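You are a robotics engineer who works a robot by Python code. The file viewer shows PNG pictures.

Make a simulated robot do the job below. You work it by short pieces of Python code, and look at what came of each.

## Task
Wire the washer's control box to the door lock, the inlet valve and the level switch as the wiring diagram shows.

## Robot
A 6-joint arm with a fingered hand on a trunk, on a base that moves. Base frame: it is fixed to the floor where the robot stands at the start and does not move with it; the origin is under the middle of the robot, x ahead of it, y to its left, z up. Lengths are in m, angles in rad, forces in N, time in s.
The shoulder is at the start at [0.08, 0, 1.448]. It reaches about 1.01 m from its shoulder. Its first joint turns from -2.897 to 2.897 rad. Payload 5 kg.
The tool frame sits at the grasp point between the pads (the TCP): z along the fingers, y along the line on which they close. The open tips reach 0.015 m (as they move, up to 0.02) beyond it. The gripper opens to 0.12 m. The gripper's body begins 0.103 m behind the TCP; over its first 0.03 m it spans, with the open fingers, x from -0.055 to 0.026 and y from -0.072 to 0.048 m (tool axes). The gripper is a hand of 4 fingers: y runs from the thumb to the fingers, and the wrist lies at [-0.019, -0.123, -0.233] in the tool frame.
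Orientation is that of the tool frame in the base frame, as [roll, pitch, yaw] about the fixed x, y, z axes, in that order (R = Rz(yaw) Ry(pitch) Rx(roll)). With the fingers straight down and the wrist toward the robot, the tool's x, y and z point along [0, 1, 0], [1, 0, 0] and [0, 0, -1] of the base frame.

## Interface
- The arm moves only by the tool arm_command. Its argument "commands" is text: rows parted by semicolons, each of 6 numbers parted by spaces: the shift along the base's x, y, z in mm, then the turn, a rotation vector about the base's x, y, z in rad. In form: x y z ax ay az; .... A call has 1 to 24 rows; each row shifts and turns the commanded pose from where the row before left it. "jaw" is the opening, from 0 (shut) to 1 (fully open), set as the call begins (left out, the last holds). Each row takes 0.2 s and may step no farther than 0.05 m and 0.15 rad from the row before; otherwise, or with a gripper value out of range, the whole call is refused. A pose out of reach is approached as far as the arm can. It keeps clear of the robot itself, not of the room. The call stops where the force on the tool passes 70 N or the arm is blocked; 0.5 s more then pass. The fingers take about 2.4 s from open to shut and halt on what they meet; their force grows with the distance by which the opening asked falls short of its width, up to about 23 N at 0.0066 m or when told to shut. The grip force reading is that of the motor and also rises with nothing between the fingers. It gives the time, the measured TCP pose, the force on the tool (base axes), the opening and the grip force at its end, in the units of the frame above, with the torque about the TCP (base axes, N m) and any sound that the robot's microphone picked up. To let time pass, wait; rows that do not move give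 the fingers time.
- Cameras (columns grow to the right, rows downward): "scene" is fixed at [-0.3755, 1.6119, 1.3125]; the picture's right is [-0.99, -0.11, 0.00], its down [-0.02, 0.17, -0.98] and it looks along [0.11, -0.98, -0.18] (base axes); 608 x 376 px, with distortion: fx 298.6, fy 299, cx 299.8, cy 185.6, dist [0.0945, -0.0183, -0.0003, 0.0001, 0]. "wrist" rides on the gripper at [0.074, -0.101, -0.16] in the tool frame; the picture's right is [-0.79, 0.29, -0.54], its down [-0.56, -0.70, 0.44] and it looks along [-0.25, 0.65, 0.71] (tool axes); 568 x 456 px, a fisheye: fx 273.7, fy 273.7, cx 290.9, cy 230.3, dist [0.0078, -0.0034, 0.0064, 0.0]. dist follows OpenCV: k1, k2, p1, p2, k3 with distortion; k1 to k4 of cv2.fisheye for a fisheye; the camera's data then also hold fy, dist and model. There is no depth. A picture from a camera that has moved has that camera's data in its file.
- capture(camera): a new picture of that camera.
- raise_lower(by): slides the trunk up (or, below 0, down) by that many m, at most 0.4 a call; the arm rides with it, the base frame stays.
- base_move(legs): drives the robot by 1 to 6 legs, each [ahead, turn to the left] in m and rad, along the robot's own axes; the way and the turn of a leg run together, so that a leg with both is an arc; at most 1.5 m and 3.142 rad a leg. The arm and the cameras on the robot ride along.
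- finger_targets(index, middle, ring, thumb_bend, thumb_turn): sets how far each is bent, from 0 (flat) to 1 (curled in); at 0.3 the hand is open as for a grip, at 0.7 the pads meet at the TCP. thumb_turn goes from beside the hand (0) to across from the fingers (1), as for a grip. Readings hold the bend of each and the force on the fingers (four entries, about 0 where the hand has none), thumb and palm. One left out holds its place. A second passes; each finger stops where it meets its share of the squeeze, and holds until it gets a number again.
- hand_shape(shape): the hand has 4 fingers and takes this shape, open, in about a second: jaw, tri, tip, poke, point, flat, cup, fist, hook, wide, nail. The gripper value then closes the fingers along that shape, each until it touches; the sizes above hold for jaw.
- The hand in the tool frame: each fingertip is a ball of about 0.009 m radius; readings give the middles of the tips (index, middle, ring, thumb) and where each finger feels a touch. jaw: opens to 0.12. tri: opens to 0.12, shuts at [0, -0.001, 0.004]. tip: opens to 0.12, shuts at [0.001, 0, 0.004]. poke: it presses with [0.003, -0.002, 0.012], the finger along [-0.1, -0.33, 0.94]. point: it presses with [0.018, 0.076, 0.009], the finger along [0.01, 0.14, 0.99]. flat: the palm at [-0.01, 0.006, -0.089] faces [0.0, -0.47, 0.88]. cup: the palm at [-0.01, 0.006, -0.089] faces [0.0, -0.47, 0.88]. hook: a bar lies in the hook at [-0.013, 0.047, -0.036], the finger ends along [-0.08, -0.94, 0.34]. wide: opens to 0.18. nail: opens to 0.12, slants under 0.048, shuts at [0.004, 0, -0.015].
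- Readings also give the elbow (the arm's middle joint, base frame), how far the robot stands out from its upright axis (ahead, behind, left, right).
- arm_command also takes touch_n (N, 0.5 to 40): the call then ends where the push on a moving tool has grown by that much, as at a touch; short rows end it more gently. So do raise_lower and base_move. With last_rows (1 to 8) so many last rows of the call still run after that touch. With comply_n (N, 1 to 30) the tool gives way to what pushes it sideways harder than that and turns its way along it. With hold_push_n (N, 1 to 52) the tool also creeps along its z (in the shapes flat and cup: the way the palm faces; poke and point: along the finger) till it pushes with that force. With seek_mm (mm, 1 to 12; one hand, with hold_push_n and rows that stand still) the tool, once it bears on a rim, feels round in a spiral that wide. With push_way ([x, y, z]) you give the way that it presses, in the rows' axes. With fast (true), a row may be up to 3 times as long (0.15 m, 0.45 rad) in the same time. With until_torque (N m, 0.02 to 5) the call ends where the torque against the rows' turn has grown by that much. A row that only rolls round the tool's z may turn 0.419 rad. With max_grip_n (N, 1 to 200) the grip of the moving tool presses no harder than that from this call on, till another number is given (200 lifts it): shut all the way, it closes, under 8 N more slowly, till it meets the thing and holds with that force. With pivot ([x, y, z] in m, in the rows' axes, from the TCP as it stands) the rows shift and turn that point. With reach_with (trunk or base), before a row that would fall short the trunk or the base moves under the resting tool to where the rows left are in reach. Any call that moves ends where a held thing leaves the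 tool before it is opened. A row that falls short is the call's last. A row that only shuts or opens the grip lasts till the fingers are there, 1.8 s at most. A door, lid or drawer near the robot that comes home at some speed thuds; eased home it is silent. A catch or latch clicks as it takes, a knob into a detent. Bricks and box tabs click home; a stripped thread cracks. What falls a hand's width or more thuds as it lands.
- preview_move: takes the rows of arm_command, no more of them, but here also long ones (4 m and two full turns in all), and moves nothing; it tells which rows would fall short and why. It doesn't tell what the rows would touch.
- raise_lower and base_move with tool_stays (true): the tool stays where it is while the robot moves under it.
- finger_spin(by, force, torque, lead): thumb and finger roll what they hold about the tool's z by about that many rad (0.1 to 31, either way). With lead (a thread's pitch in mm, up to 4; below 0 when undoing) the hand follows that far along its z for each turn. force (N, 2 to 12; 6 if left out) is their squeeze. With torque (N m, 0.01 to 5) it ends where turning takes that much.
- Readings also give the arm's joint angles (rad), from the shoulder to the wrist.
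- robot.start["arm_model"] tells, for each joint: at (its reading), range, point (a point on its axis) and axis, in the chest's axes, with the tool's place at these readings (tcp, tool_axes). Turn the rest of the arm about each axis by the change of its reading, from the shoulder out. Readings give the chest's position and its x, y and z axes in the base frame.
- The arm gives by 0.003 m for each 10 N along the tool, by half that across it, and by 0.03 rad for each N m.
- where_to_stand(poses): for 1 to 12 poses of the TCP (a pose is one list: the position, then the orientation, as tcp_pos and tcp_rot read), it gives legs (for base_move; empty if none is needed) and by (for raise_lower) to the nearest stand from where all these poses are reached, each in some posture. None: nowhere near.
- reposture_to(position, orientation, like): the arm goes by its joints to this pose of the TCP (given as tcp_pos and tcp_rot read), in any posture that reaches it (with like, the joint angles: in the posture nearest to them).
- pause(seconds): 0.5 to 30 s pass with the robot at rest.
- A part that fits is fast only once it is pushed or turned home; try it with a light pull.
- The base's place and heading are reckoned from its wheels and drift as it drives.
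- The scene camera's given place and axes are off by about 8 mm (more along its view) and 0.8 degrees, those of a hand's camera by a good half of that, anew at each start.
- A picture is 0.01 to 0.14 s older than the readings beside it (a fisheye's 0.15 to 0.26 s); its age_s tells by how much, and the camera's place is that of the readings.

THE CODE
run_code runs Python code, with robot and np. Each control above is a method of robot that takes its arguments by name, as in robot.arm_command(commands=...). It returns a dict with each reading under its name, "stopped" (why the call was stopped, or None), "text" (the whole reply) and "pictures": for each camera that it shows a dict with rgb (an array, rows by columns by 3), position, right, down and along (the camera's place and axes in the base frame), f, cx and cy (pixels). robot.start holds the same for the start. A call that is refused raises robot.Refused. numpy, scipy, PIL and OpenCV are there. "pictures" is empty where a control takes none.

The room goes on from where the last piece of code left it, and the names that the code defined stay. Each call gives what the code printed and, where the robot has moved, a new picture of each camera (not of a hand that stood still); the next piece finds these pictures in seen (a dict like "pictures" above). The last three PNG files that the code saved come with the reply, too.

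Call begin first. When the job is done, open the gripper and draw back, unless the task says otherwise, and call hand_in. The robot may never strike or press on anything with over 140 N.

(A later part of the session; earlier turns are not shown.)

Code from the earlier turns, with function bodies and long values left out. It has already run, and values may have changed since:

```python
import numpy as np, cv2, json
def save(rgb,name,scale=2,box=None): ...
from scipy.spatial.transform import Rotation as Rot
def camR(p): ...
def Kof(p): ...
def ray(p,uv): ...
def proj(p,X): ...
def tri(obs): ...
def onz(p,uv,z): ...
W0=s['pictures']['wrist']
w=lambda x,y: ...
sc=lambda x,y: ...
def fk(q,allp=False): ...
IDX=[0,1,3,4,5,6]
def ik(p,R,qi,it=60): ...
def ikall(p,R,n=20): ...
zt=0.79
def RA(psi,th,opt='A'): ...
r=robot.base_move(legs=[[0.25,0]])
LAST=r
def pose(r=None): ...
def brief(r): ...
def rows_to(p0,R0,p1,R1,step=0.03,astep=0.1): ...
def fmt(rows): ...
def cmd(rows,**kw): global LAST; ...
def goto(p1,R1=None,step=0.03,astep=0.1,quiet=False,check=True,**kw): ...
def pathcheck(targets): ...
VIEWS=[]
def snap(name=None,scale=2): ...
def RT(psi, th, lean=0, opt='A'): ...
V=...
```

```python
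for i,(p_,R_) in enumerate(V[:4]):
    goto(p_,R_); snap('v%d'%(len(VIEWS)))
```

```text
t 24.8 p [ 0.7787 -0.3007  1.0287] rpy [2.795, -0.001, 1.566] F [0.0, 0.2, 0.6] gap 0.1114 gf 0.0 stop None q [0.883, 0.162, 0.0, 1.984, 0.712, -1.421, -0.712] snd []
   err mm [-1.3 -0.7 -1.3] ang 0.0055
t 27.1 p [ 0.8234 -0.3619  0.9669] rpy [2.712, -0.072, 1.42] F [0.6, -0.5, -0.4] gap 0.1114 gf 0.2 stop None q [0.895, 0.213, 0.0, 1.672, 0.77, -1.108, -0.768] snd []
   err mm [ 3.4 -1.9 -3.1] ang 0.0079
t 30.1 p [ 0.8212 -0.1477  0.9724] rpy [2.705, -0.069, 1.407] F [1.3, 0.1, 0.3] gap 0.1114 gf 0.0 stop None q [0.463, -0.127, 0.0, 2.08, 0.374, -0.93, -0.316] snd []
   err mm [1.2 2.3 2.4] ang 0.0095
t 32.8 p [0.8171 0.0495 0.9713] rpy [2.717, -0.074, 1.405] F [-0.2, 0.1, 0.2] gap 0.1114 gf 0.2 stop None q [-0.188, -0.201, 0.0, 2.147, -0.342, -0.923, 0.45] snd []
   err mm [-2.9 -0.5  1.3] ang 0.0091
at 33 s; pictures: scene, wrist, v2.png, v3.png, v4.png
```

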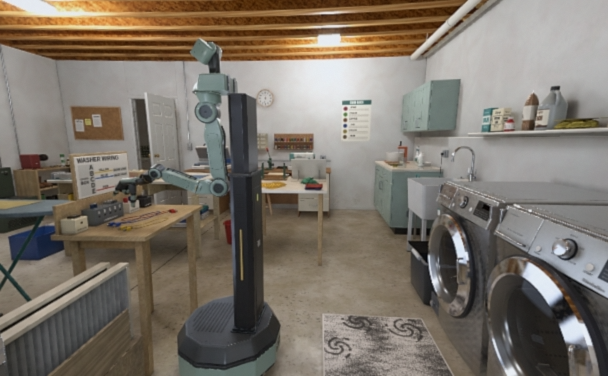

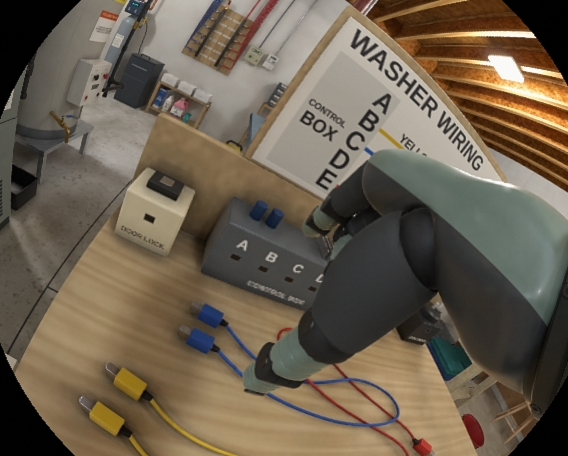

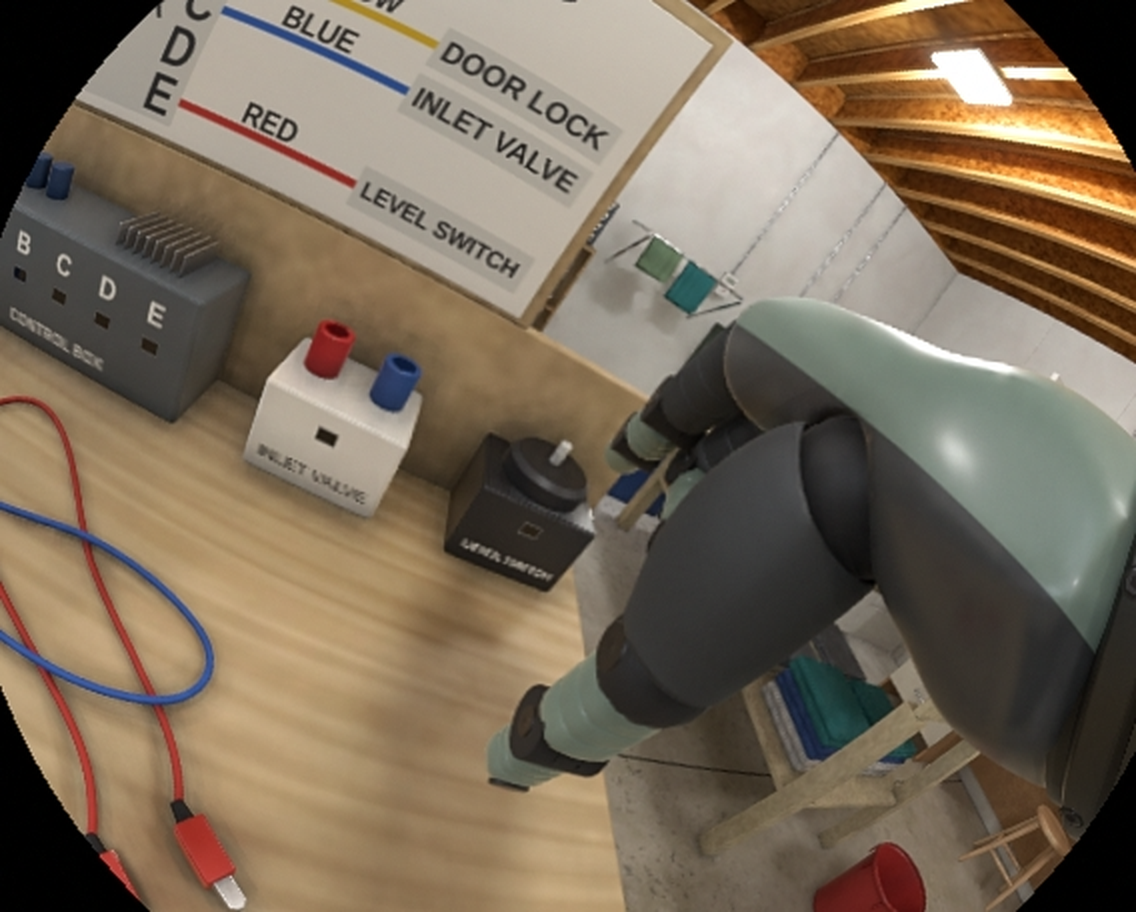

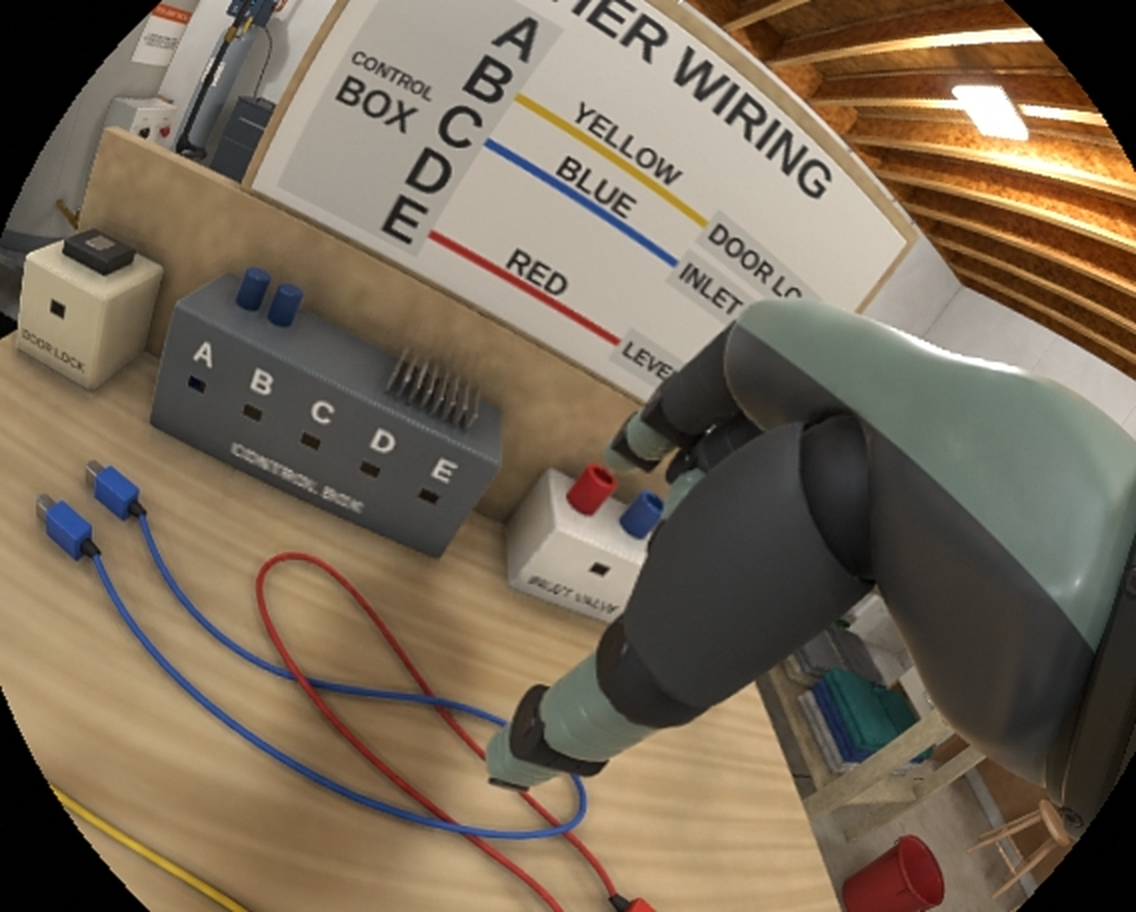

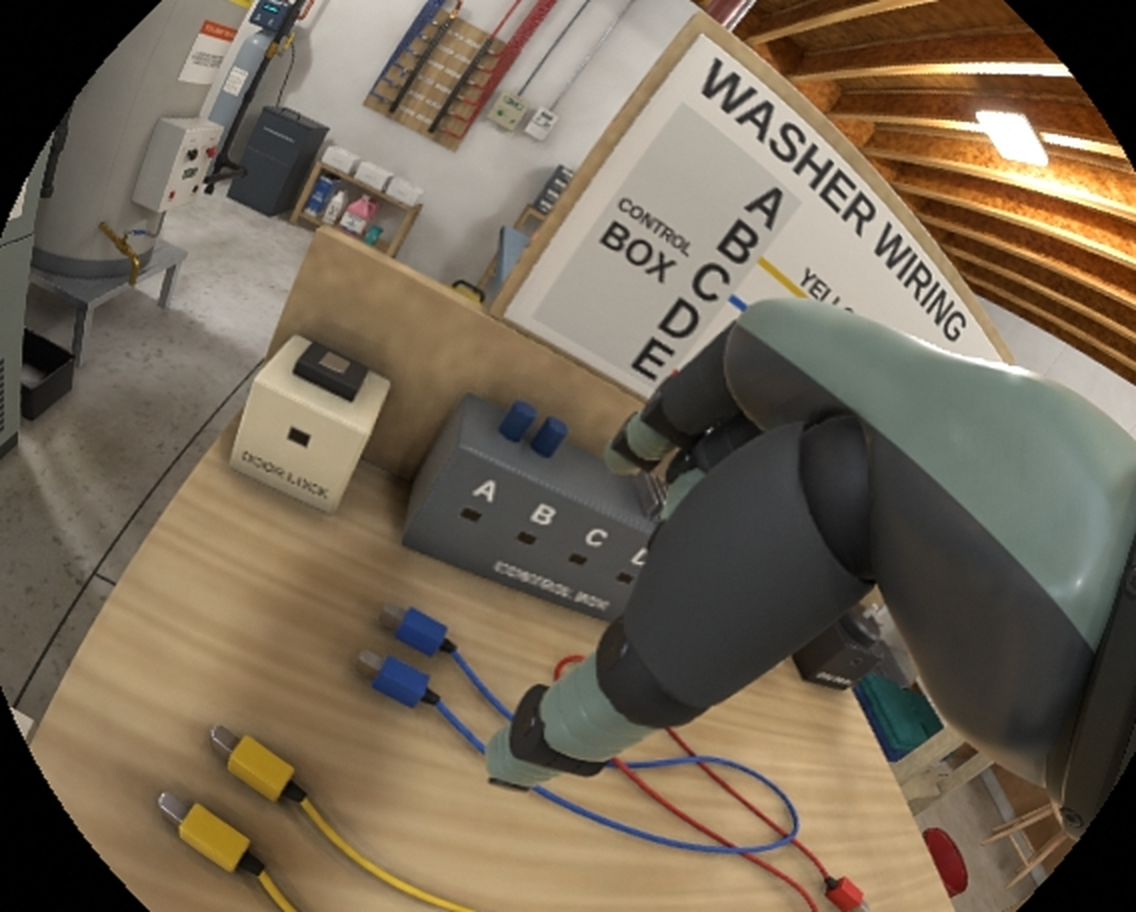

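```python
h=lambda x,y:(x/2-.5,y/2-.5)
OB={'lock':{3:h(58,308),4:h(299,436)},'A':{3:h(197,383),4:h(470,514)},'B':{2:h(20,273),3:h(252,412),4:h(526,538)},'C':{2:h(59,296),3:h(310,441),4:h(578,559)},'D':{2:h(102,320),3:h(370,469),4:h(624,578)},'E':{2:h(150,346),3:h(428,496)},'inlet':{2:h(326,436),3:h(598,569)},
'lockBR':{3:h(90,390),4:h(333,513)},'boxBL':{3:h(151,423),4:h(402,541)},'boxBR':{2:h(174,422),3:h(438,557)},'boxTL':{3:h(178,303),4:h(461,443)},'boardTL':{3:h(106,129),4:h(320,227)},'diagBL':{3:h(252,187),4:h(505,316)}}
for k,o in OB.items(): print(k,tri([(VIEWS[i],uv) for i,uv in o.items()]))
```

```text
lock (array([0.9585, 0.1811, 0.8731]), [array([-0.5,  0.8]), array([ 0.5, -0.9])])
A (array([0.9616, 0.0593, 0.8731]), [array([-0.5,  1. ]), array([ 0.5, -1. ])])
B (array([0.9618, 0.017 , 0.8732]), [array([ 0. , -0.1]), array([-0.4,  1.1]), array([ 0.3, -0.8])])
C (array([ 0.9627, -0.0254,  0.8732]), [array([ 0. , -0.3]), array([-0.2,  1. ]), array([ 0.1, -0.6])])
D (array([ 0.9641, -0.0674,  0.8729]), [array([ 0.1, -0.1]), array([-0.5,  1.1]), array([ 0.4, -0.8])])
E (array([ 0.9669, -0.1094,  0.8726]), [array([ 0.2, -0.4]), array([-0.2,  0.4])])
inlet (array([ 0.9699, -0.2452,  0.873 ]), [array([ 0.1, -0.2]), array([-0.1,  0.2])])
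lockBR (array([0.9581, 0.1414, 0.8276]), [array([-0.3,  0.6]), array([ 0.3, -0.6])])
boxBL (array([0.9656, 0.0891, 0.8232]), [array([-0.2,  0.4]), array([ 0.2, -0.4])])
boxBR (array([ 0.9706, -0.1387,  0.8243]), [array([ 0.2, -0.5]), array([-0.2,  0.5])])
boxTL (array([0.9638, 0.0882, 0.9165]), [array([-0.3,  0.6]), array([ 0.3, -0.6])])
boardTL (array([1.0351, 0.2374, 0.973 ]), [array([ 0., -0.]), array([-0., -0.])])
diagBL (array([1.0322, 0.0962, 0.9804]), [array([-0.3,  0.6]), array([ 0.4, -0.6])])
at 33 s; pictures: none, as the robot has not moved
```

```python
V=[((0.80,0.12,0.93),RT(60,0,0)),((0.80,0.12,0.92),RA(65,35)),((0.88,0.16,0.92),RA(0,45)),((0.89,0.0,0.90),RA(0,45))]
pathcheck(V)
r=cmd([np.zeros(6)],jaw=0.25)
for i,(p_,R_) in enumerate(V):
    goto(p_,R_); robot.pause(seconds=0.5); snap('v%d'%(len(VIEWS)))
```

```text
to [0.8  0.12 0.93] q [-0.44  0.08  1.95 -0.51 -1.62  0.82] worst 0.0 min|q5| 0.98 elbow [0.39 0.03 1.05]
  to [0.8  0.12 0.92] q [-0.13 -0.18  2.04  0.08 -1.    0.76] worst 0.0 min|q5| 1.0 elbow [ 0.29 -0.01  1.04]
  to [0.88 0.16 0.92] q [-0.65  0.23  1.49 -0.96 -1.57  2.42] worst 0.0 min|q5| 0.97 elbow [0.43 0.08 1.06]
  to [0.89 0.   0.9 ] q [-0.31  0.06  1.64 -0.89 -1.29  2.23] worst 0.0 min|q5| 1.29 elbow [0.39 0.02 1.04]
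t 38.9 p [0.7998 0.1205 0.9294] rpy [3.137, -0.001, 1.051] F [0.0, 0.2, 0.0] gap 0.0284 gf 0.1 stop None q [-0.44, 0.08, 0.0, 1.951, -0.518, -1.611, 0.826] snd []
   err mm [-0.2  0.5 -0.6] ang 0.006
t 41.3 p [0.8005 0.1199 0.9192] rpy [-3.137, -0.611, 1.135] F [-0.3, -0.2, 0.1] gap 0.0284 gf 0.1 stop None q [-0.12, -0.178, 0.0, 2.037, 0.093, -1.007, 0.75] snd []
   err mm [ 0.5 -0.1 -0.8] ang 0.0049
t 44.6 p [0.8794 0.1586 0.9232] rpy [3.134, -0.791, 0.001] F [0.7, 0.2, 0.3] gap 0.0284 gf 0.1 stop None q [-0.653, 0.223, 0.0, 1.497, -0.969, -1.573, 2.421] snd []
   err mm [-0.6 -1.4  3.2] ang 0.0089
t 46.7 p [0.8917 0.0004 0.8986] rpy [-3.136, -0.783, 0.003] F [-0.2, 0.0, 0.0] gap 0.0284 gf 0.0 stop None q [-0.311, 0.063, 0.0, 1.639, -0.883, -1.286, 2.224] snd []
   err mm [ 1.7  0.4 -1.4] ang 0.0084
at 47 s; pictures: scene, wrist, v6.png, v7.png, v8.png
```

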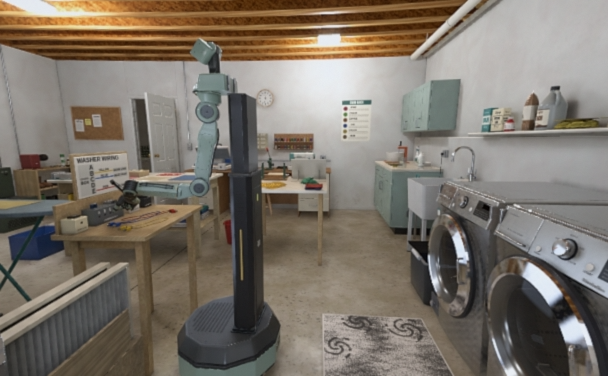

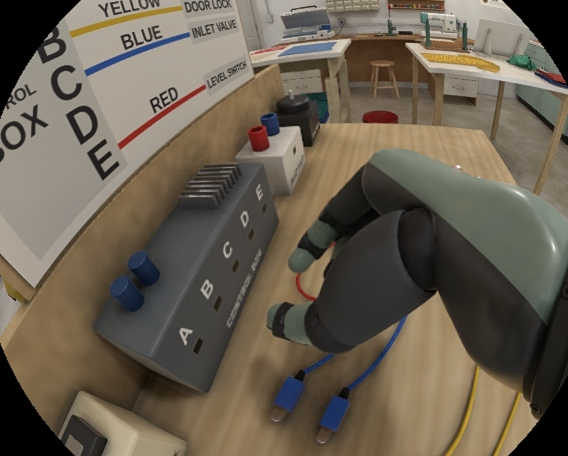

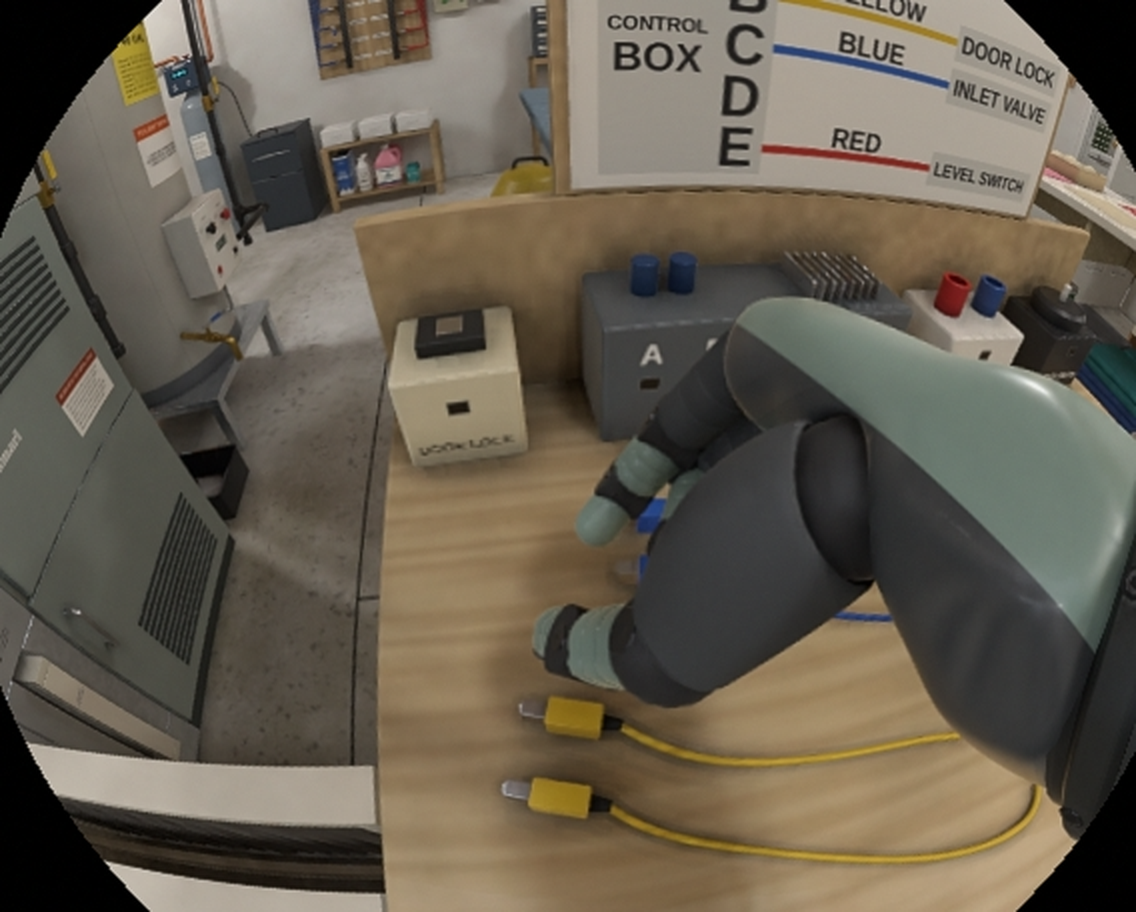

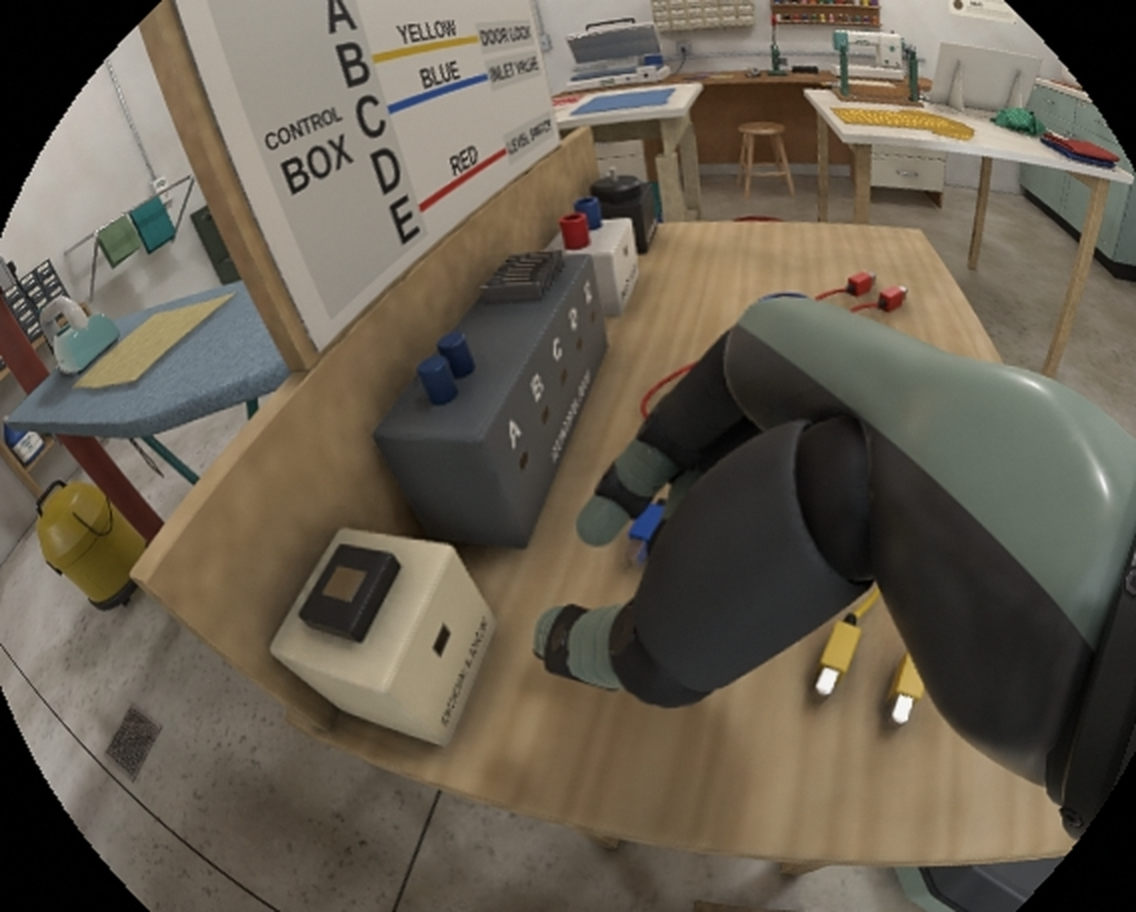

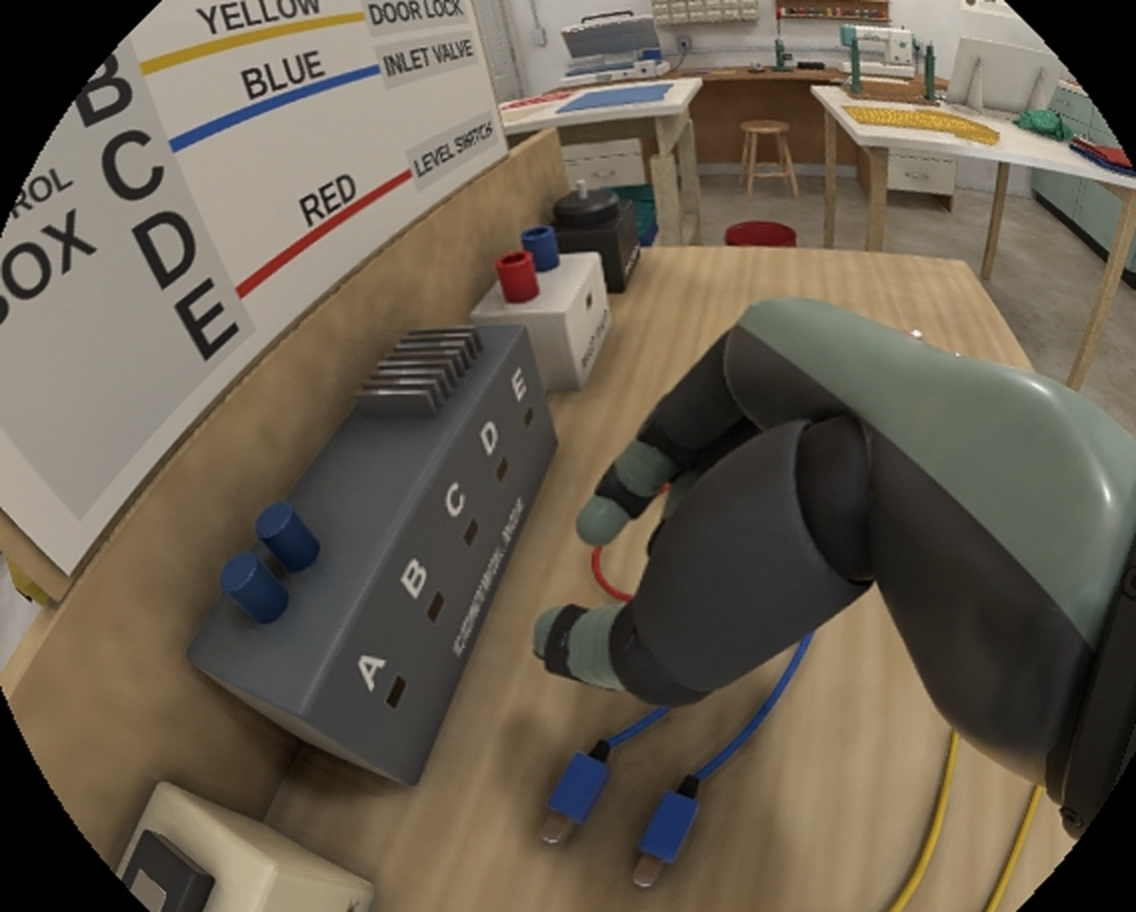

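```python
V=[((0.88,-0.12,0.90),RA(0,45)),((0.88,-0.25,0.90),RA(0,45)),((0.88,-0.38,0.90),RA(0,45)),((0.87,-0.40,0.92),RT(70,20,30)),((0.87,-0.27,0.92),RT(70,20,30)),((0.87,-0.10,0.92),RT(70,20,30)),((0.87,0.10,0.92),RT(70,20,30))]
pathcheck(V)
for i,(p_,R_) in enumerate(V):
    goto(p_,R_); robot.pause(seconds=0.5); snap('v%d'%(len(VIEWS)))
def sheet(idx,name,cols=3):
    ims=[VIEWS[i]['rgb'] for i in idx]
    while len(ims)%cols: ims.append(np.zeros_like(ims[0]))
    save(np.vstack([np.hstack(ims[i:i+cols]) for i in range(0,len(ims),cols)]),name,1)
sheet([5,9,10,11,12,13],'sh.png')
```

```text
to [ 0.88 -0.12  0.9 ] q [-0.01 -0.01  1.73 -0.76 -1.08  2.  ] worst 0.0 min|q5| 1.08 elbow [ 0.36 -0.    1.04]
  to [ 0.88 -0.25  0.9 ] q [ 0.32  0.04  1.67 -0.54 -0.87  1.69] worst 0.0 min|q5| 0.87 elbow [ 0.38 -0.02  1.04]
  to [ 0.88 -0.38  0.9 ] q [ 0.6   0.18  1.49 -0.27 -0.73  1.36] worst 0.0 min|q5| 0.73 elbow [ 0.42 -0.06  1.06]
  to [ 0.87 -0.4   0.92] q [ 0.97  0.44  1.04  1.24 -1.02 -0.97] worst 0.0 min|q5| 0.56 elbow [ 0.44 -0.17  1.1 ]
  to [ 0.87 -0.27  0.92] q [ 0.8   0.16  1.46  1.12 -0.92 -0.74] worst 0.0 min|q5| 0.92 elbow [ 0.4  -0.08  1.05]
  to [ 0.87 -0.1   0.92] q [ 0.45 -0.09  1.75  0.86 -0.64 -0.43] worst 0.0 min|q5| 0.64 elbow [ 0.33 -0.    1.04]
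  to [0.87 0.1  0.92] q [-0.17 -0.17  1.82 -0.26 -0.42  0.78] worst 0.0 min|q5| 0.41 elbow [ 0.3  -0.01  1.04]
t 48.7 p [ 0.8782 -0.1189  0.8995] rpy [3.137, -0.78, 0.002] F [-0.3, -0.5, -0.3] gap 0.0284 gf 0.0 stop None q [-0.014, -0.016, 0.0, 1.733, -0.761, -1.086, 1.998] snd []
   err mm [-1.8  1.1 -0.5] ang 0.0064
t 50.6 p [ 0.8807 -0.2505  0.9006] rpy [-3.137, -0.787, -0.001] F [-0.7, 0.1, 0.0] gap 0.0284 gf 0.0 stop None q [0.325, 0.04, 0.0, 1.669, -0.527, -0.871, 1.684] snd []
   err mm [ 0.7 -0.5  0.6] ang 0.0043
t 52.5 p [ 0.8795 -0.3799  0.8992] rpy [-3.137, -0.789, -0.001] F [-0.9, -0.3, -0.1] gap 0.0284 gf 0.1 stop None q [0.6, 0.183, 0.0, 1.485, -0.262, -0.728, 1.354] snd []
   err mm [-0.5  0.1 -0.8] ang 0.0053
t 55.9 p [ 0.8718 -0.4004  0.9202] rpy [2.576, -0.473, 1.451] F [-0.2, -0.2, 0.2] gap 0.0284 gf 0.1 stop None q [0.963, 0.436, 0.0, 1.049, 1.248, -1.016, -0.972] snd []
   err mm [ 1.8 -0.4  0.2] ang 0.0088
t 57.9 p [ 0.8697 -0.2696  0.921 ] rpy [2.587, -0.47, 1.443] F [0.5, 0.2, 0.6] gap 0.0284 gf 0.0 stop None q [0.794, 0.152, 0.0, 1.47, 1.105, -0.913, -0.731] snd []
   err mm [-0.3  0.4  1. ] ang 0.0077
t 60.0 p [ 0.8709 -0.098   0.9194] rpy [2.591, -0.476, 1.448] F [-0.5, 0.5, 0.4] gap 0.0284 gf 0.1 stop None q [0.445, -0.093, 0.0, 1.751, 0.855, -0.646, -0.412] snd []
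   err mm [ 0.9  2.  -0.6] ang 0.0055
t 62.4 p [0.8696 0.1003 0.9201] rpy [2.584, -0.475, 1.449] F [0.1, 0.2, -0.3] gap 0.0284 gf 0.1 stop None q [-0.164, -0.166, 0.0, 1.817, -0.258, -0.417, 0.777] snd []
   err mm [-0.4  0.3  0.1] ang 0.0017
at 63 s; pictures: scene, wrist, v14.png, v15.png, sh.png
```

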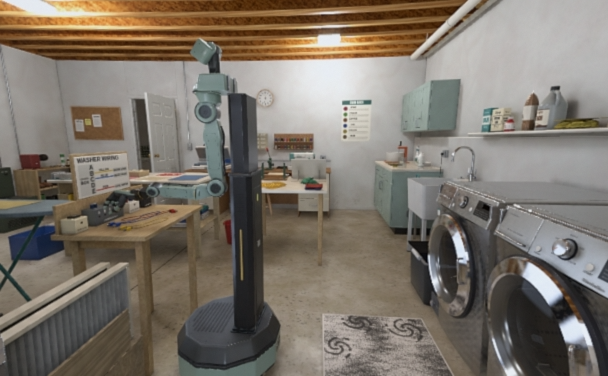

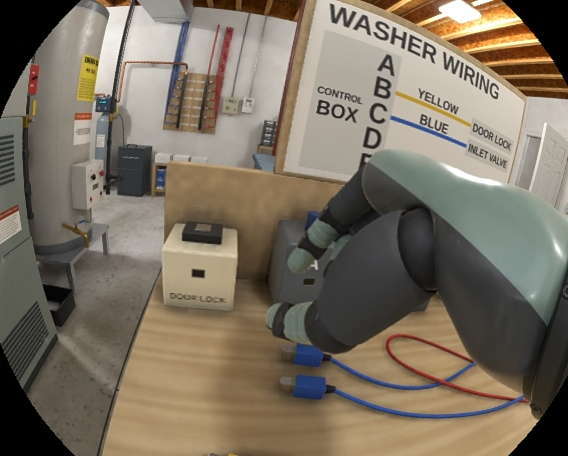

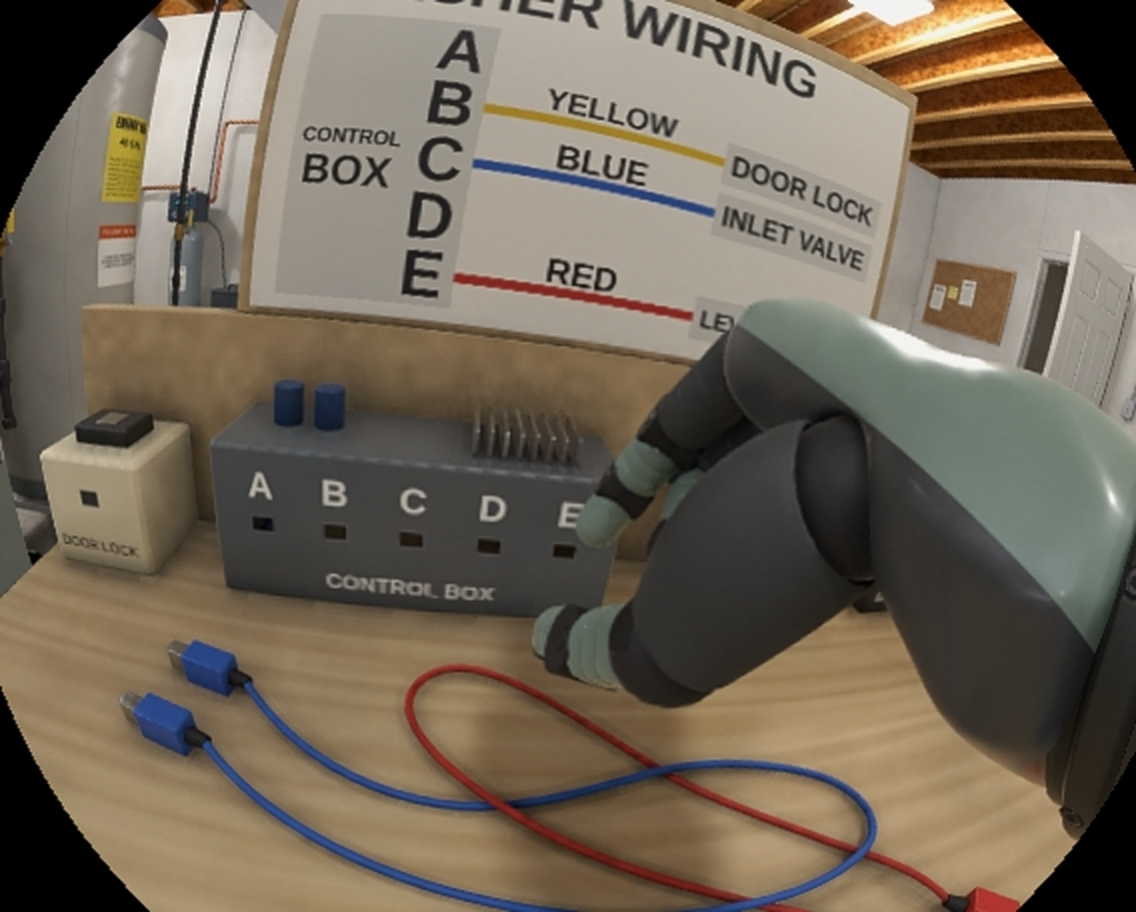

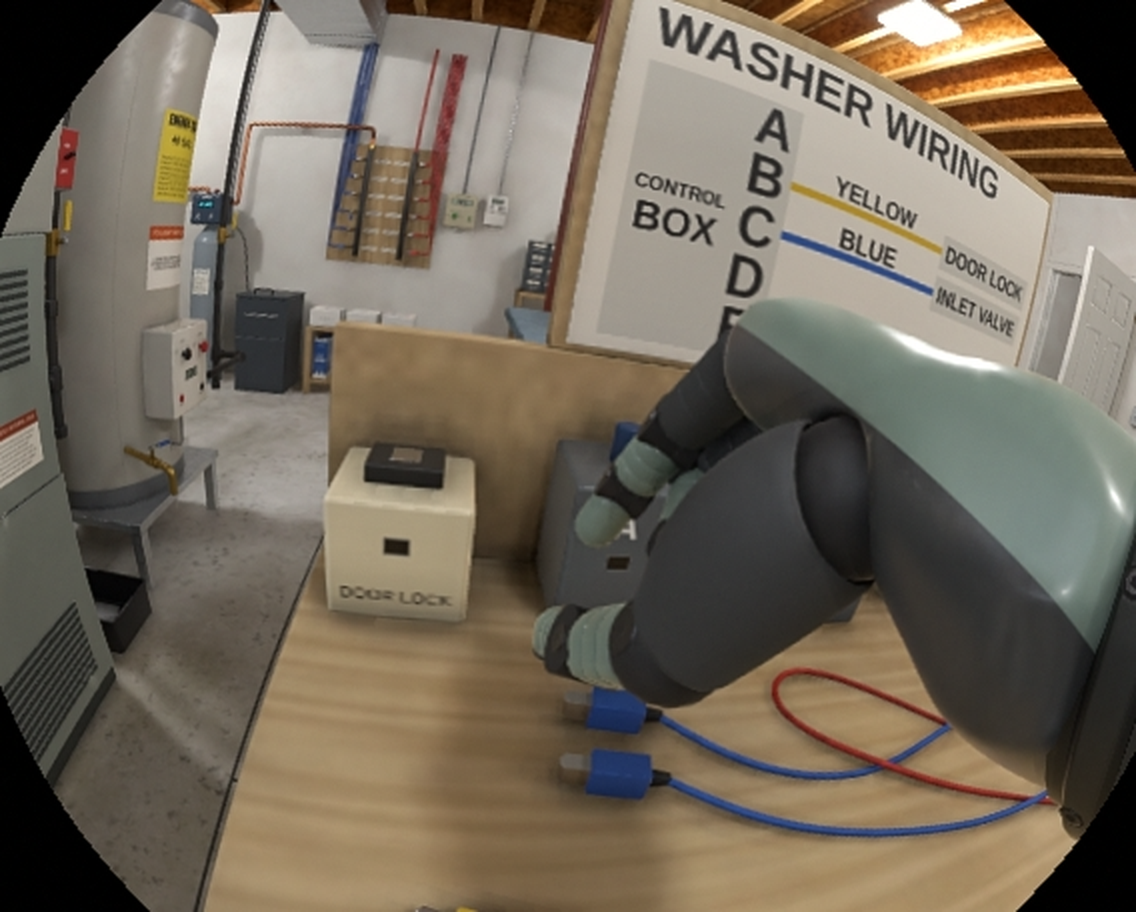

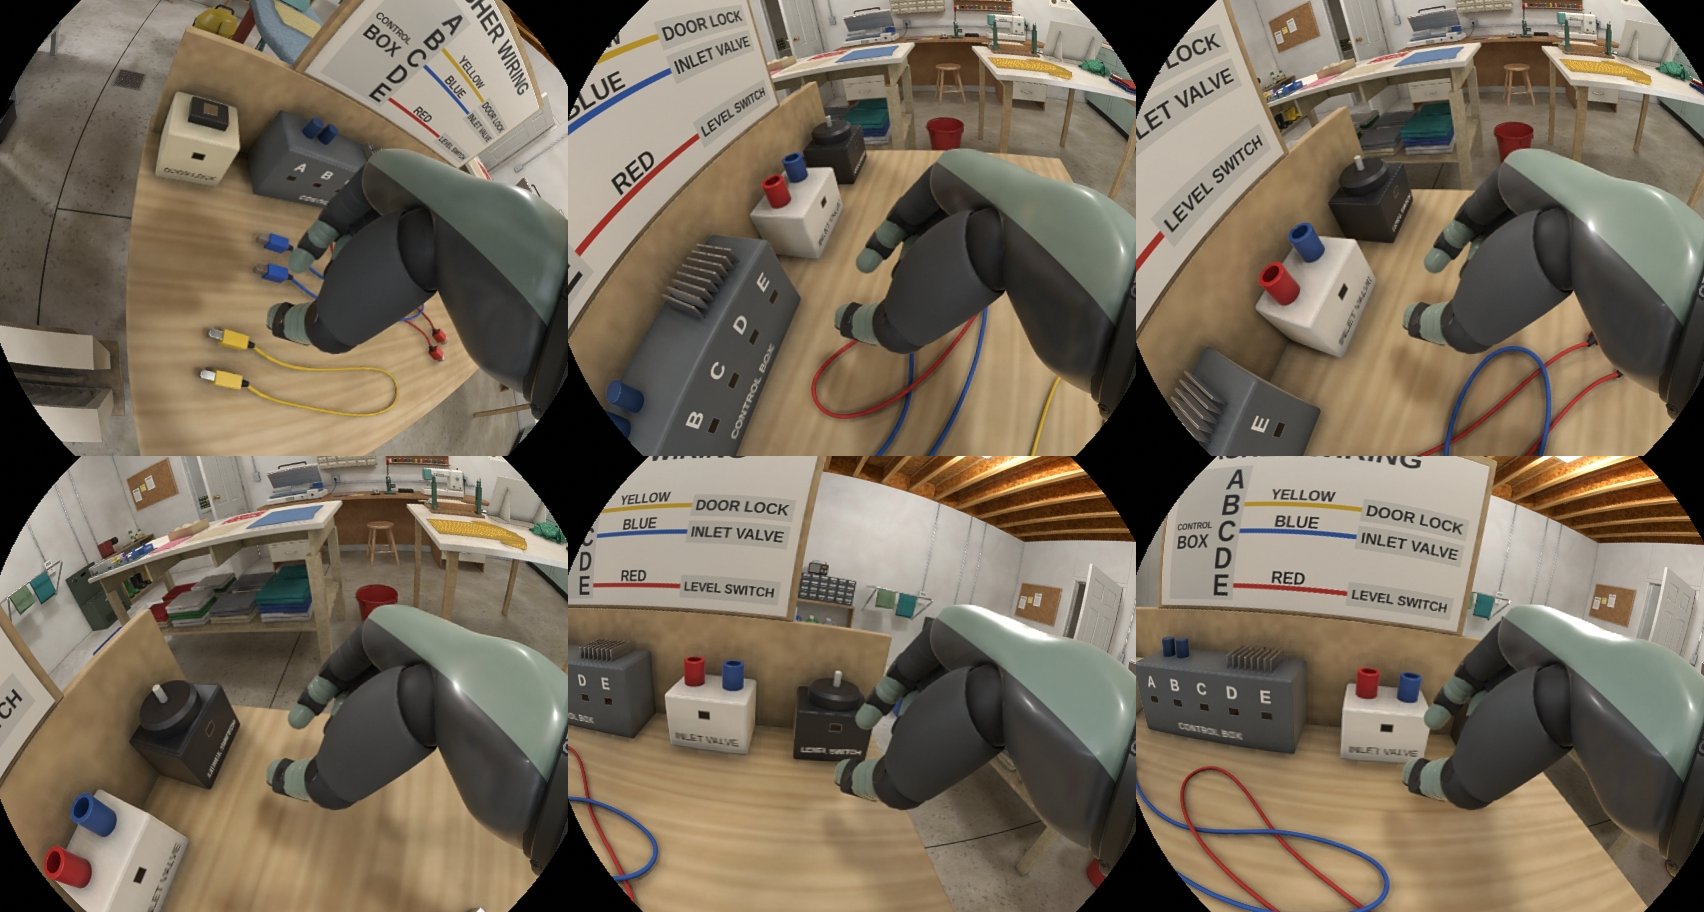

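```python
from scipy.optimize import least_squares
from scipy.sparse import lil_matrix
sift=cv2.SIFT_create(contrastThreshold=0.02)
HM=np.ones((456,568),np.uint8)*255
cv2.fillPoly(HM,[np.array([(235,400),(235,350),(260,290),(280,245),(300,200),(360,140),(420,138),(500,160),(568,190),(568,456),(500,456),(420,320),(350,365),(300,400)])],0)
yy,xx=np.mgrid[:456,:568];HM[np.hypot(xx-290.9,yy-230.3)>295]=0
FE=[]
for v in VIEWS:
    g=cv2.cvtColor(v['rgb'],cv2.COLOR_RGB2GRAY)
    g2=cv2.resize(g,None,fx=2,fy=2,interpolation=cv2.INTER_CUBIC)
    k,d=sift.detectAndCompute(g2,cv2.resize(HM,None,fx=2,fy=2,interpolation=cv2.INTER_NEAREST))
    pts=(np.array([x.pt for x in k])-0.25+.5)/2-.5
    d=np.sqrt(d/d.sum(1,keepdims=True)).astype(np.float32)
    FE.append((pts,d,np.array([x.size for x in k])))
bf=cv2.BFMatcher()
PAIRS=[]
for i in range(len(VIEWS)):
    for j in range(i+1,len(VIEWS)):
        m=bf.knnMatch(FE[i][1],FE[j][1],k=2)
        m=[a for a,b in m if a.distance<0.75*b.distance and FE[i][2][a.queryIdx]<16 and FE[j][2][a.trainIdx]<16]
        if len(m)<3: continue
        a=FE[i][0][[x.queryIdx for x in m]];b=FE[j][0][[x.trainIdx for x in m]]
        da=ray(VIEWS[i],a);db=ray(VIEWS[j],b);t=VIEWS[j]['position']-VIEWS[i]['position']
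        n=np.cross(t,da);n/=np.linalg.norm(n,axis=1)[:,None]
        e=np.abs((n*db).sum(1))*273
        ok=e<6
        for x,o in zip(m,ok):
            if o: PAIRS.append((i,x.queryIdx,j,x.trainIdx))
print(len(PAIRS))
par={}
def find(a):
    while par.setdefault(a,a)!=a: a=par[a]
    return a
key=lambda i,a:(i,round(FE[i][0][a][0],2),round(FE[i][0][a][1],2))
for i,a,j,b in PAIRS: par[find(key(i,a))]=find(key(j,b))
G={}
for k in list(par): G.setdefault(find(k),[]).append(k)
TR=[]
for g in G.values():
    if len(g)<3 or len(set(x[0] for x in g))<len(g): continue
    X,res=tri([(VIEWS[i],np.array((u,v))) for i,u,v in g])
    if np.abs(res).max()<6 and np.linalg.norm(X-[.8,0,1])<8: TR.append((X,g))
print(len(TR),sum(len(g) for X,g in TR),np.bincount([i for X,g in TR for i,_,_ in g]))
for v in VIEWS[:3]:
    p,R=v['tcp'];print(R.T@(v['position']-p),Rot.from_matrix(R.T@camR(v)).as_rotvec())
```

```text
16968
1355 5949 [288 491 451 454 391 240 334 337 368 399 344 290 388 423 374 377]
[ 0.0736 -0.0989 -0.1578] [-0.6096  0.8378  2.4527]
[ 0.0734 -0.0997 -0.1583] [-0.6107  0.8388  2.4536]
[ 0.0749 -0.1002 -0.1606] [-0.6108  0.8377  2.4522]
at 63 s; pictures: none, as the robot has not moved
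```

```python
rel=np.array([np.r_[v['tcp'][1].T@(v['position']-v['tcp'][0]),Rot.from_matrix(v['tcp'][1].T@camR(v)).as_rotvec()] for v in VIEWS])
print(rel.mean(0),rel.std(0))
CT=rel.mean(0)[:3];CR_=Rot.from_rotvec(rel.mean(0)[3:]).as_matrix()
K_=VIEWS[0]
def projc(c):
    r=np.hypot(c[:,0],c[:,1]); th=np.arctan2(r,c[:,2]); k=K_['dist']
    td=th*(1+k[0]*th**2+k[1]*th**4+k[2]*th**6+k[3]*th**8)
    return np.stack([K_['cx']+K_['f']*td*c[:,0]/r,K_['cy']+K_['fy']*td*c[:,1]/r],1)
def BA(TR,P0,R0,sp=0.001,sr=0.001,nit=12):
    nv=len(P0);vi=np.array([i for X,g in TR for i,_,_ in g]);pi=np.array([n for n,(X,g) in enumerate(TR) for _ in g]);uv=np.array([(u,v) for X,g in TR for _,u,v in g])
    X=np.array([X for X,g in TR]);x=np.zeros(6+6*nv)
    def cams(x):
        d=x[6:].reshape(nv,6)
        return P0+R0@x[:3]+d[:,:3],Rot.from_rotvec(d[:,3:]).as_matrix()@R0@Rot.from_rotvec(x[3:6]).as_matrix()
    def res(x,X):
        P,R=cams(x);return projc(np.einsum('nji,nj->ni',R[vi],X[pi]-P[vi]))-uv
    pr=np.r_[[1/.01]*3,[1/.02]*3,np.tile([1/sp]*3+[1/sr]*3,nv)]**2
    for it in range(nit):
        e=res(x,X);n=np.linalg.norm(e,axis=1);wt=1/(1+(n/0.5)**2)/0.3**2
        Jc=np.zeros((len(e),2,len(x)))
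        for a in range(6):
            y=x.copy();y[a]+=1e-6;Jc[:,:,a]=(res(y,X)-e)/1e-6
            y=x.copy();y[6+a::6]+=1e-6;Jc[np.arange(len(e)),:,6+6*vi+a]=(res(y,X)-e)/1e-6
        Jp=np.stack([(res(x,X+1e-6*np.eye(3)[a])-e)/1e-6 for a in range(3)],2)
        Jf=(Jc*np.sqrt(wt)[:,None,None]).reshape(-1,len(x))
        U=Jf.T@Jf+np.diag(pr);gc=np.einsum('nai,na,n->i',Jc,e,wt)+pr*x
        Vm=np.zeros((len(X),3,3));np.add.at(Vm,pi,np.einsum('nai,naj,n->nij',Jp,Jp,wt));Vm+=np.eye(3)*1.0
        gp=np.zeros((len(X),3));np.add.at(gp,pi,np.einsum('nai,na,n->ni',Jp,e,wt))
        Wm=np.zeros((len(X),len(x),3));np.add.at(Wm,pi,np.einsum('nai,naj,n->nij',Jc,Jp,wt))
        Vi=np.linalg.inv(Vm);WV=Wm@Vi
        S=U-np.einsum('pij,pkj->ik',WV,Wm,optimize=True);dx=-np.linalg.solve(S,gc-np.einsum('pij,pj->i',WV,gp))
        X=X-np.einsum('pij,pj->pi',Vi,gp+np.einsum('pij,i->pj',Wm,dx));x=x+dx
    n=np.linalg.norm(res(x,X),axis=1)
    print('median px',np.median(n),'he',x[:3]*1000,x[3:6],'sd',np.sqrt(np.diag(np.linalg.inv(S)))[:6]*1000,'\n view dev',x[6:].reshape(nv,6).std(0)*1000)
    return x,cams(x),X
Pc=np.array([v['position'] for v in VIEWS]);Rc=np.array([Rot.from_matrix(camR(v)).as_matrix() for v in VIEWS])
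Pt=np.array([v['tcp'][0]+v['tcp'][1]@CT for v in VIEWS]);Rt=np.array([v['tcp'][1]@CR_ for v in VIEWS])
xa,ca,Xa=BA(TR,Pc,Rc,.001,.002)
xb,cb,Xb=BA(TR,Pt,Rt,.001,.002)
print(xa[6:].reshape(-1,6)*1000)
```

```text
[ 0.074  -0.1006 -0.1593 -0.6076  0.8395  2.4541] [0.0007 0.001  0.0013 0.0037 0.0026 0.0015]
median px 0.15572228762413354 he [-0.4906  3.5197  6.0448] [ 0.005  -0.0056 -0.0013] sd [0.4873 0.6271 0.9799 0.8429 0.8634 1.1325] 
 view dev [0.691  0.3315 0.6644 1.4128 1.6299 1.1082]
median px 0.15624163310474687 he [0.1392 3.1331 4.1261] [ 0.0063 -0.0047 -0.0008] sd [0.4878 0.6272 0.9825 0.8428 0.8632 1.1323] 
 view dev [0.7036 0.8146 0.7064 1.509  1.7902 1.6985]
[[-0.2358 -0.3788  0.7761  0.7035  1.1571  0.0921]
 [ 0.5246  0.8299  0.0559  1.9117  1.0574  1.9873]
 [ 0.5554 -0.613  -0.5374  3.0888 -1.7852  1.6902]
 [-0.7388  0.1455  0.2693 -1.2444  4.1535  0.373 ]
 [-0.3074  0.2746 -0.4886 -3.1698 -1.7398 -2.3397]
 [-0.6905  0.0583  0.1684 -0.8142 -2.1626 -1.2546]
 [ 0.9774 -0.1111 -1.161   0.1201 -0.212  -0.2763]
 [ 0.9489 -0.0134  0.5119  0.5793  0.1493  0.0734]
 [-1.0959 -0.1908  1.1882  1.1513  0.357  -0.1636]
 [-0.5339 -0.1237 -0.0149  1.1486  2.8037 -1.076 ]
 [-0.6202  0.3315  0.4109 -0.8771 -0.5753  1.2438]
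 [ 0.1883 -0.3054  0.8293 -0.6501 -0.669   0.1393]
 [ 0.3687  0.2781 -0.2065  0.6706 -0.3002  0.5998]
 [ 0.0776  0.1738 -0.3452 -0.5349  1.0064 -0.8139]
 [-0.6608 -0.0993 -0.1242  0.2788 -0.4636  0.9745]
 [ 1.2424 -0.2558 -1.3319 -1.0456 -1.3709 -0.9229]]
at 63 s; pictures: none, as the robot has not moved
```

```python
def fkpose(r):
    C=np.array(r['chest position']);CR=Rot.from_matrix(np.array(r['chest axes']).T).as_matrix();p,R=fk(np.array(r['joint angles']));return C+CR@p,CR@Rot.from_matrix(R).as_matrix()
Pf=np.array([fkpose(v['r'])[0]+fkpose(v['r'])[1]@CT for v in VIEWS]);Rf=np.array([fkpose(v['r'])[1]@CR_ for v in VIEWS])
print('fk');xf,cf,Xf=BA(TR,Pf,Rf,.001,.002,8)
Pa=(Pc+Pt)/2;Ra=np.array([Rot.from_matrix(np.array([a,b])).mean().as_matrix() for a,b in zip(Rc,Rt)])
print('avg');xm,cm,Xm=BA(TR,Pa,Ra,.001,.002,8)
print(np.c_[(Pc-Pt)*1000,(Pf-Pt)*1000,xa[6:].reshape(-1,6)*1000].round(1))
print([ (v['r']['chest position']) for v in VIEWS])
print(LAST['text'])
r=robot.pause(seconds=0.5);print(r['text'])
for i in range(2):
    c=robot.capture(camera='wrist');print(c['text'],c['pictures']['wrist']['position'],VIEWS[-1]['position'])
```

```text
fk
median px 0.15646124994010654 he [-0.3651  4.0962  4.6945] [ 0.006  -0.0044 -0.0007] sd [0.4877 0.6263 0.9802 0.8428 0.8632 1.1325] 
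 view dev [0.3826 0.6596 0.669  1.4625 1.2365 1.4646]
avg
median px 0.15612616390847064 he [-0.1782  3.3216  5.0791] [ 0.0057 -0.0051 -0.001 ] sd [0.4875 0.6271 0.9812 0.8429 0.8633 1.1324] 
 view dev [0.5629 0.4942 0.446  1.0239 1.4937 0.9209]
[[ 1.7 -0.4 -1.5  0.8 -0.6 -0.  -0.2 -0.4  0.8  0.7  1.2  0.1]
 [ 1.2 -0.6 -0.6  1.9  1.  -0.   0.5  0.8  0.1  1.9  1.1  2. ]
 [-0.1  0.8  1.5 -0.1  1.4  2.1  0.6 -0.6 -0.5  3.1 -1.8  1.7]
 [ 0.4  0.3  0.8 -0.2  0.3  0.9 -0.7  0.1  0.3 -1.2  4.2  0.4]
 [ 1.7  0.2 -0.7  1.3 -0.7 -0.3 -0.3  0.3 -0.5 -3.2 -1.7 -2.3]
 [ 0.8  0.4  0.7 -0.3  0.7  0.4 -0.7  0.1  0.2 -0.8 -2.2 -1.3]
 [-1.1 -0.8  1.9  0.1 -0.9  1.7  1.  -0.1 -1.2  0.1 -0.2 -0.3]
 [-1.   1.3  0.  -0.8  0.8 -0.5  0.9 -0.   0.5  0.6  0.1  0.1]
 [ 1.2  2.2 -2.   0.3  0.5  0.5 -1.1 -0.2  1.2  1.2  0.4 -0.2]
 [ 0.3 -0.4  1.2 -0.4 -1.3  1.2 -0.5 -0.1 -0.   1.1  2.8 -1.1]
 [ 1.5  0.4 -0.9 -0.4 -1.3 -0.3 -0.6  0.3  0.4 -0.9 -0.6  1.2]
 [ 0.8  0.4 -1.2 -0.4 -1.7 -0.9  0.2 -0.3  0.8 -0.7 -0.7  0.1]
 [-1.1  1.2  0.1 -1.4  1.2 -0.2  0.4  0.3 -0.2  0.7 -0.3  0.6]
 [ 0.1 -0.2 -0.2  0.2  1.2 -0.4  0.1  0.2 -0.3 -0.5  1.  -0.8]
 [-0.8 -1.5  0.1 -1.1 -1.   0.7 -0.7 -0.1 -0.1  0.3 -0.5  1. ]
 [-0.8 -1.3  1.   0.5 -1.6  0.3  1.2 -0.3 -1.3 -1.  -1.4 -0.9]]
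[[0.2451, -0.0017, 1.4492], [0.246, -0.001, 1.4488], [0.2457, -0.0012, 1.4491], [0.246, -0.0012, 1.4485], [0.2461, -0.0011, 1.4485], [0.2464, -0.0009, 1.4485], [0.2461, -0.0013, 1.4485], [0.2463, -0.0009, 1.4485], [0.2461, -0.0017, 1.4485], [0.2463, -0.0012, 1.4485], [0.2454, -0.0024, 1.448], [0.2454, -0.0024, 1.448], [0.2453, -0.0026, 1.448], [0.2459, -0.0012, 1.4481], [0.246, -0.0011, 1.4481], [0.246, -0.0017, 1.4481]]
time: 62.4
tcp_pos: [0.8696, 0.1003, 0.9201]
tcp_rot: [2.584, -0.475, 1.449]
force: [0.1, 0.2, -0.3]
ft_torque: [-0.03, -0.02, 0.0]
finger_gap: 0.0284
grasp_force: 0.1
shape: tip
bend: [0.59, 0.93, 0.95, 0.6, 1.0]
finger forces: [0.0, 0.0, 0.0, 0.0, 0.0, 0.1]
fingertips: [[0.0017, 0.0243, 0.0047], [-0.0118, -0.0041, -0.0566], [-0.0327, -0.0085, -0.0652], [0.0004, -0.0245, 0.0033]]
joint angles: [-0.164, -0.166, 0.0, 1.817, -0.258, -0.417, 0.777]
elbow: [0.295, -0.0082, 1.039]
joints allow a turn about the tool's z of: [2.618, 0.0]
trunk travel left (down, up): [-0.727, 0.113]
robot x, y, heading: [0.2487, -0.0005, -0.004]
stands out: [0.66, 0.296, 0.338, 0.338]
chest position: [0.246, -0.0017, 1.4481]
chest axes: [[1.0, -0.0018, 0.0], [0.0018, 1.0, 0.0002], [0.0, -0.0002, 1.0]]
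time: 63.4
tcp_pos: [0.8694, 0.1003, 0.9198]
tcp_rot: [2.583, -0.476, 1.45]
force: [0.2, -0.2, -0.4]
mean force: [-0.01, 0.34, 0.02]
ft_torque: [0.02, -0.01, -0.01]
finger_gap: 0.0284
grasp_force: 0.0
shape: tip
bend: [0.59, 0.93, 0.95, 0.6, 1.0]
finger forces: [0.1, 0.0, 0.0, 0.0, 0.0, 0.1]
fingertips: [[0.0017, 0.0243, 0.0047], [-0.0118, -0.0041, -0.0566], [-0.0327, -0.0085, -0.0652], [0.0004, -0.0245, 0.0033]]
joint angles: [-0.162, -0.166, 0.0, 1.817, -0.251, -0.417, 0.77]
elbow: [0.295, -0.0082, 1.039]
trunk travel left (down, up): [-0.727, 0.113]
robot x, y, heading: [0.2487, -0.0005, -0.004]
stands out: [0.66, 0.296, 0.338, 0.338]
chest position: [0.246, -0.0015, 1.4481]
chest axes: [[1.0, -0.0017, 0.0], [0.0017, 1.0, 0.0], [0.0, 0.0, 1.0]]
taken [0.7039 0.1479 1.0278] [0.7039 0.1478 1.0278]
taken [0.7039 0.1479 1.0278] [0.7039 0.1478 1.0278]
at 63 s; pictures: scene, wrist
```

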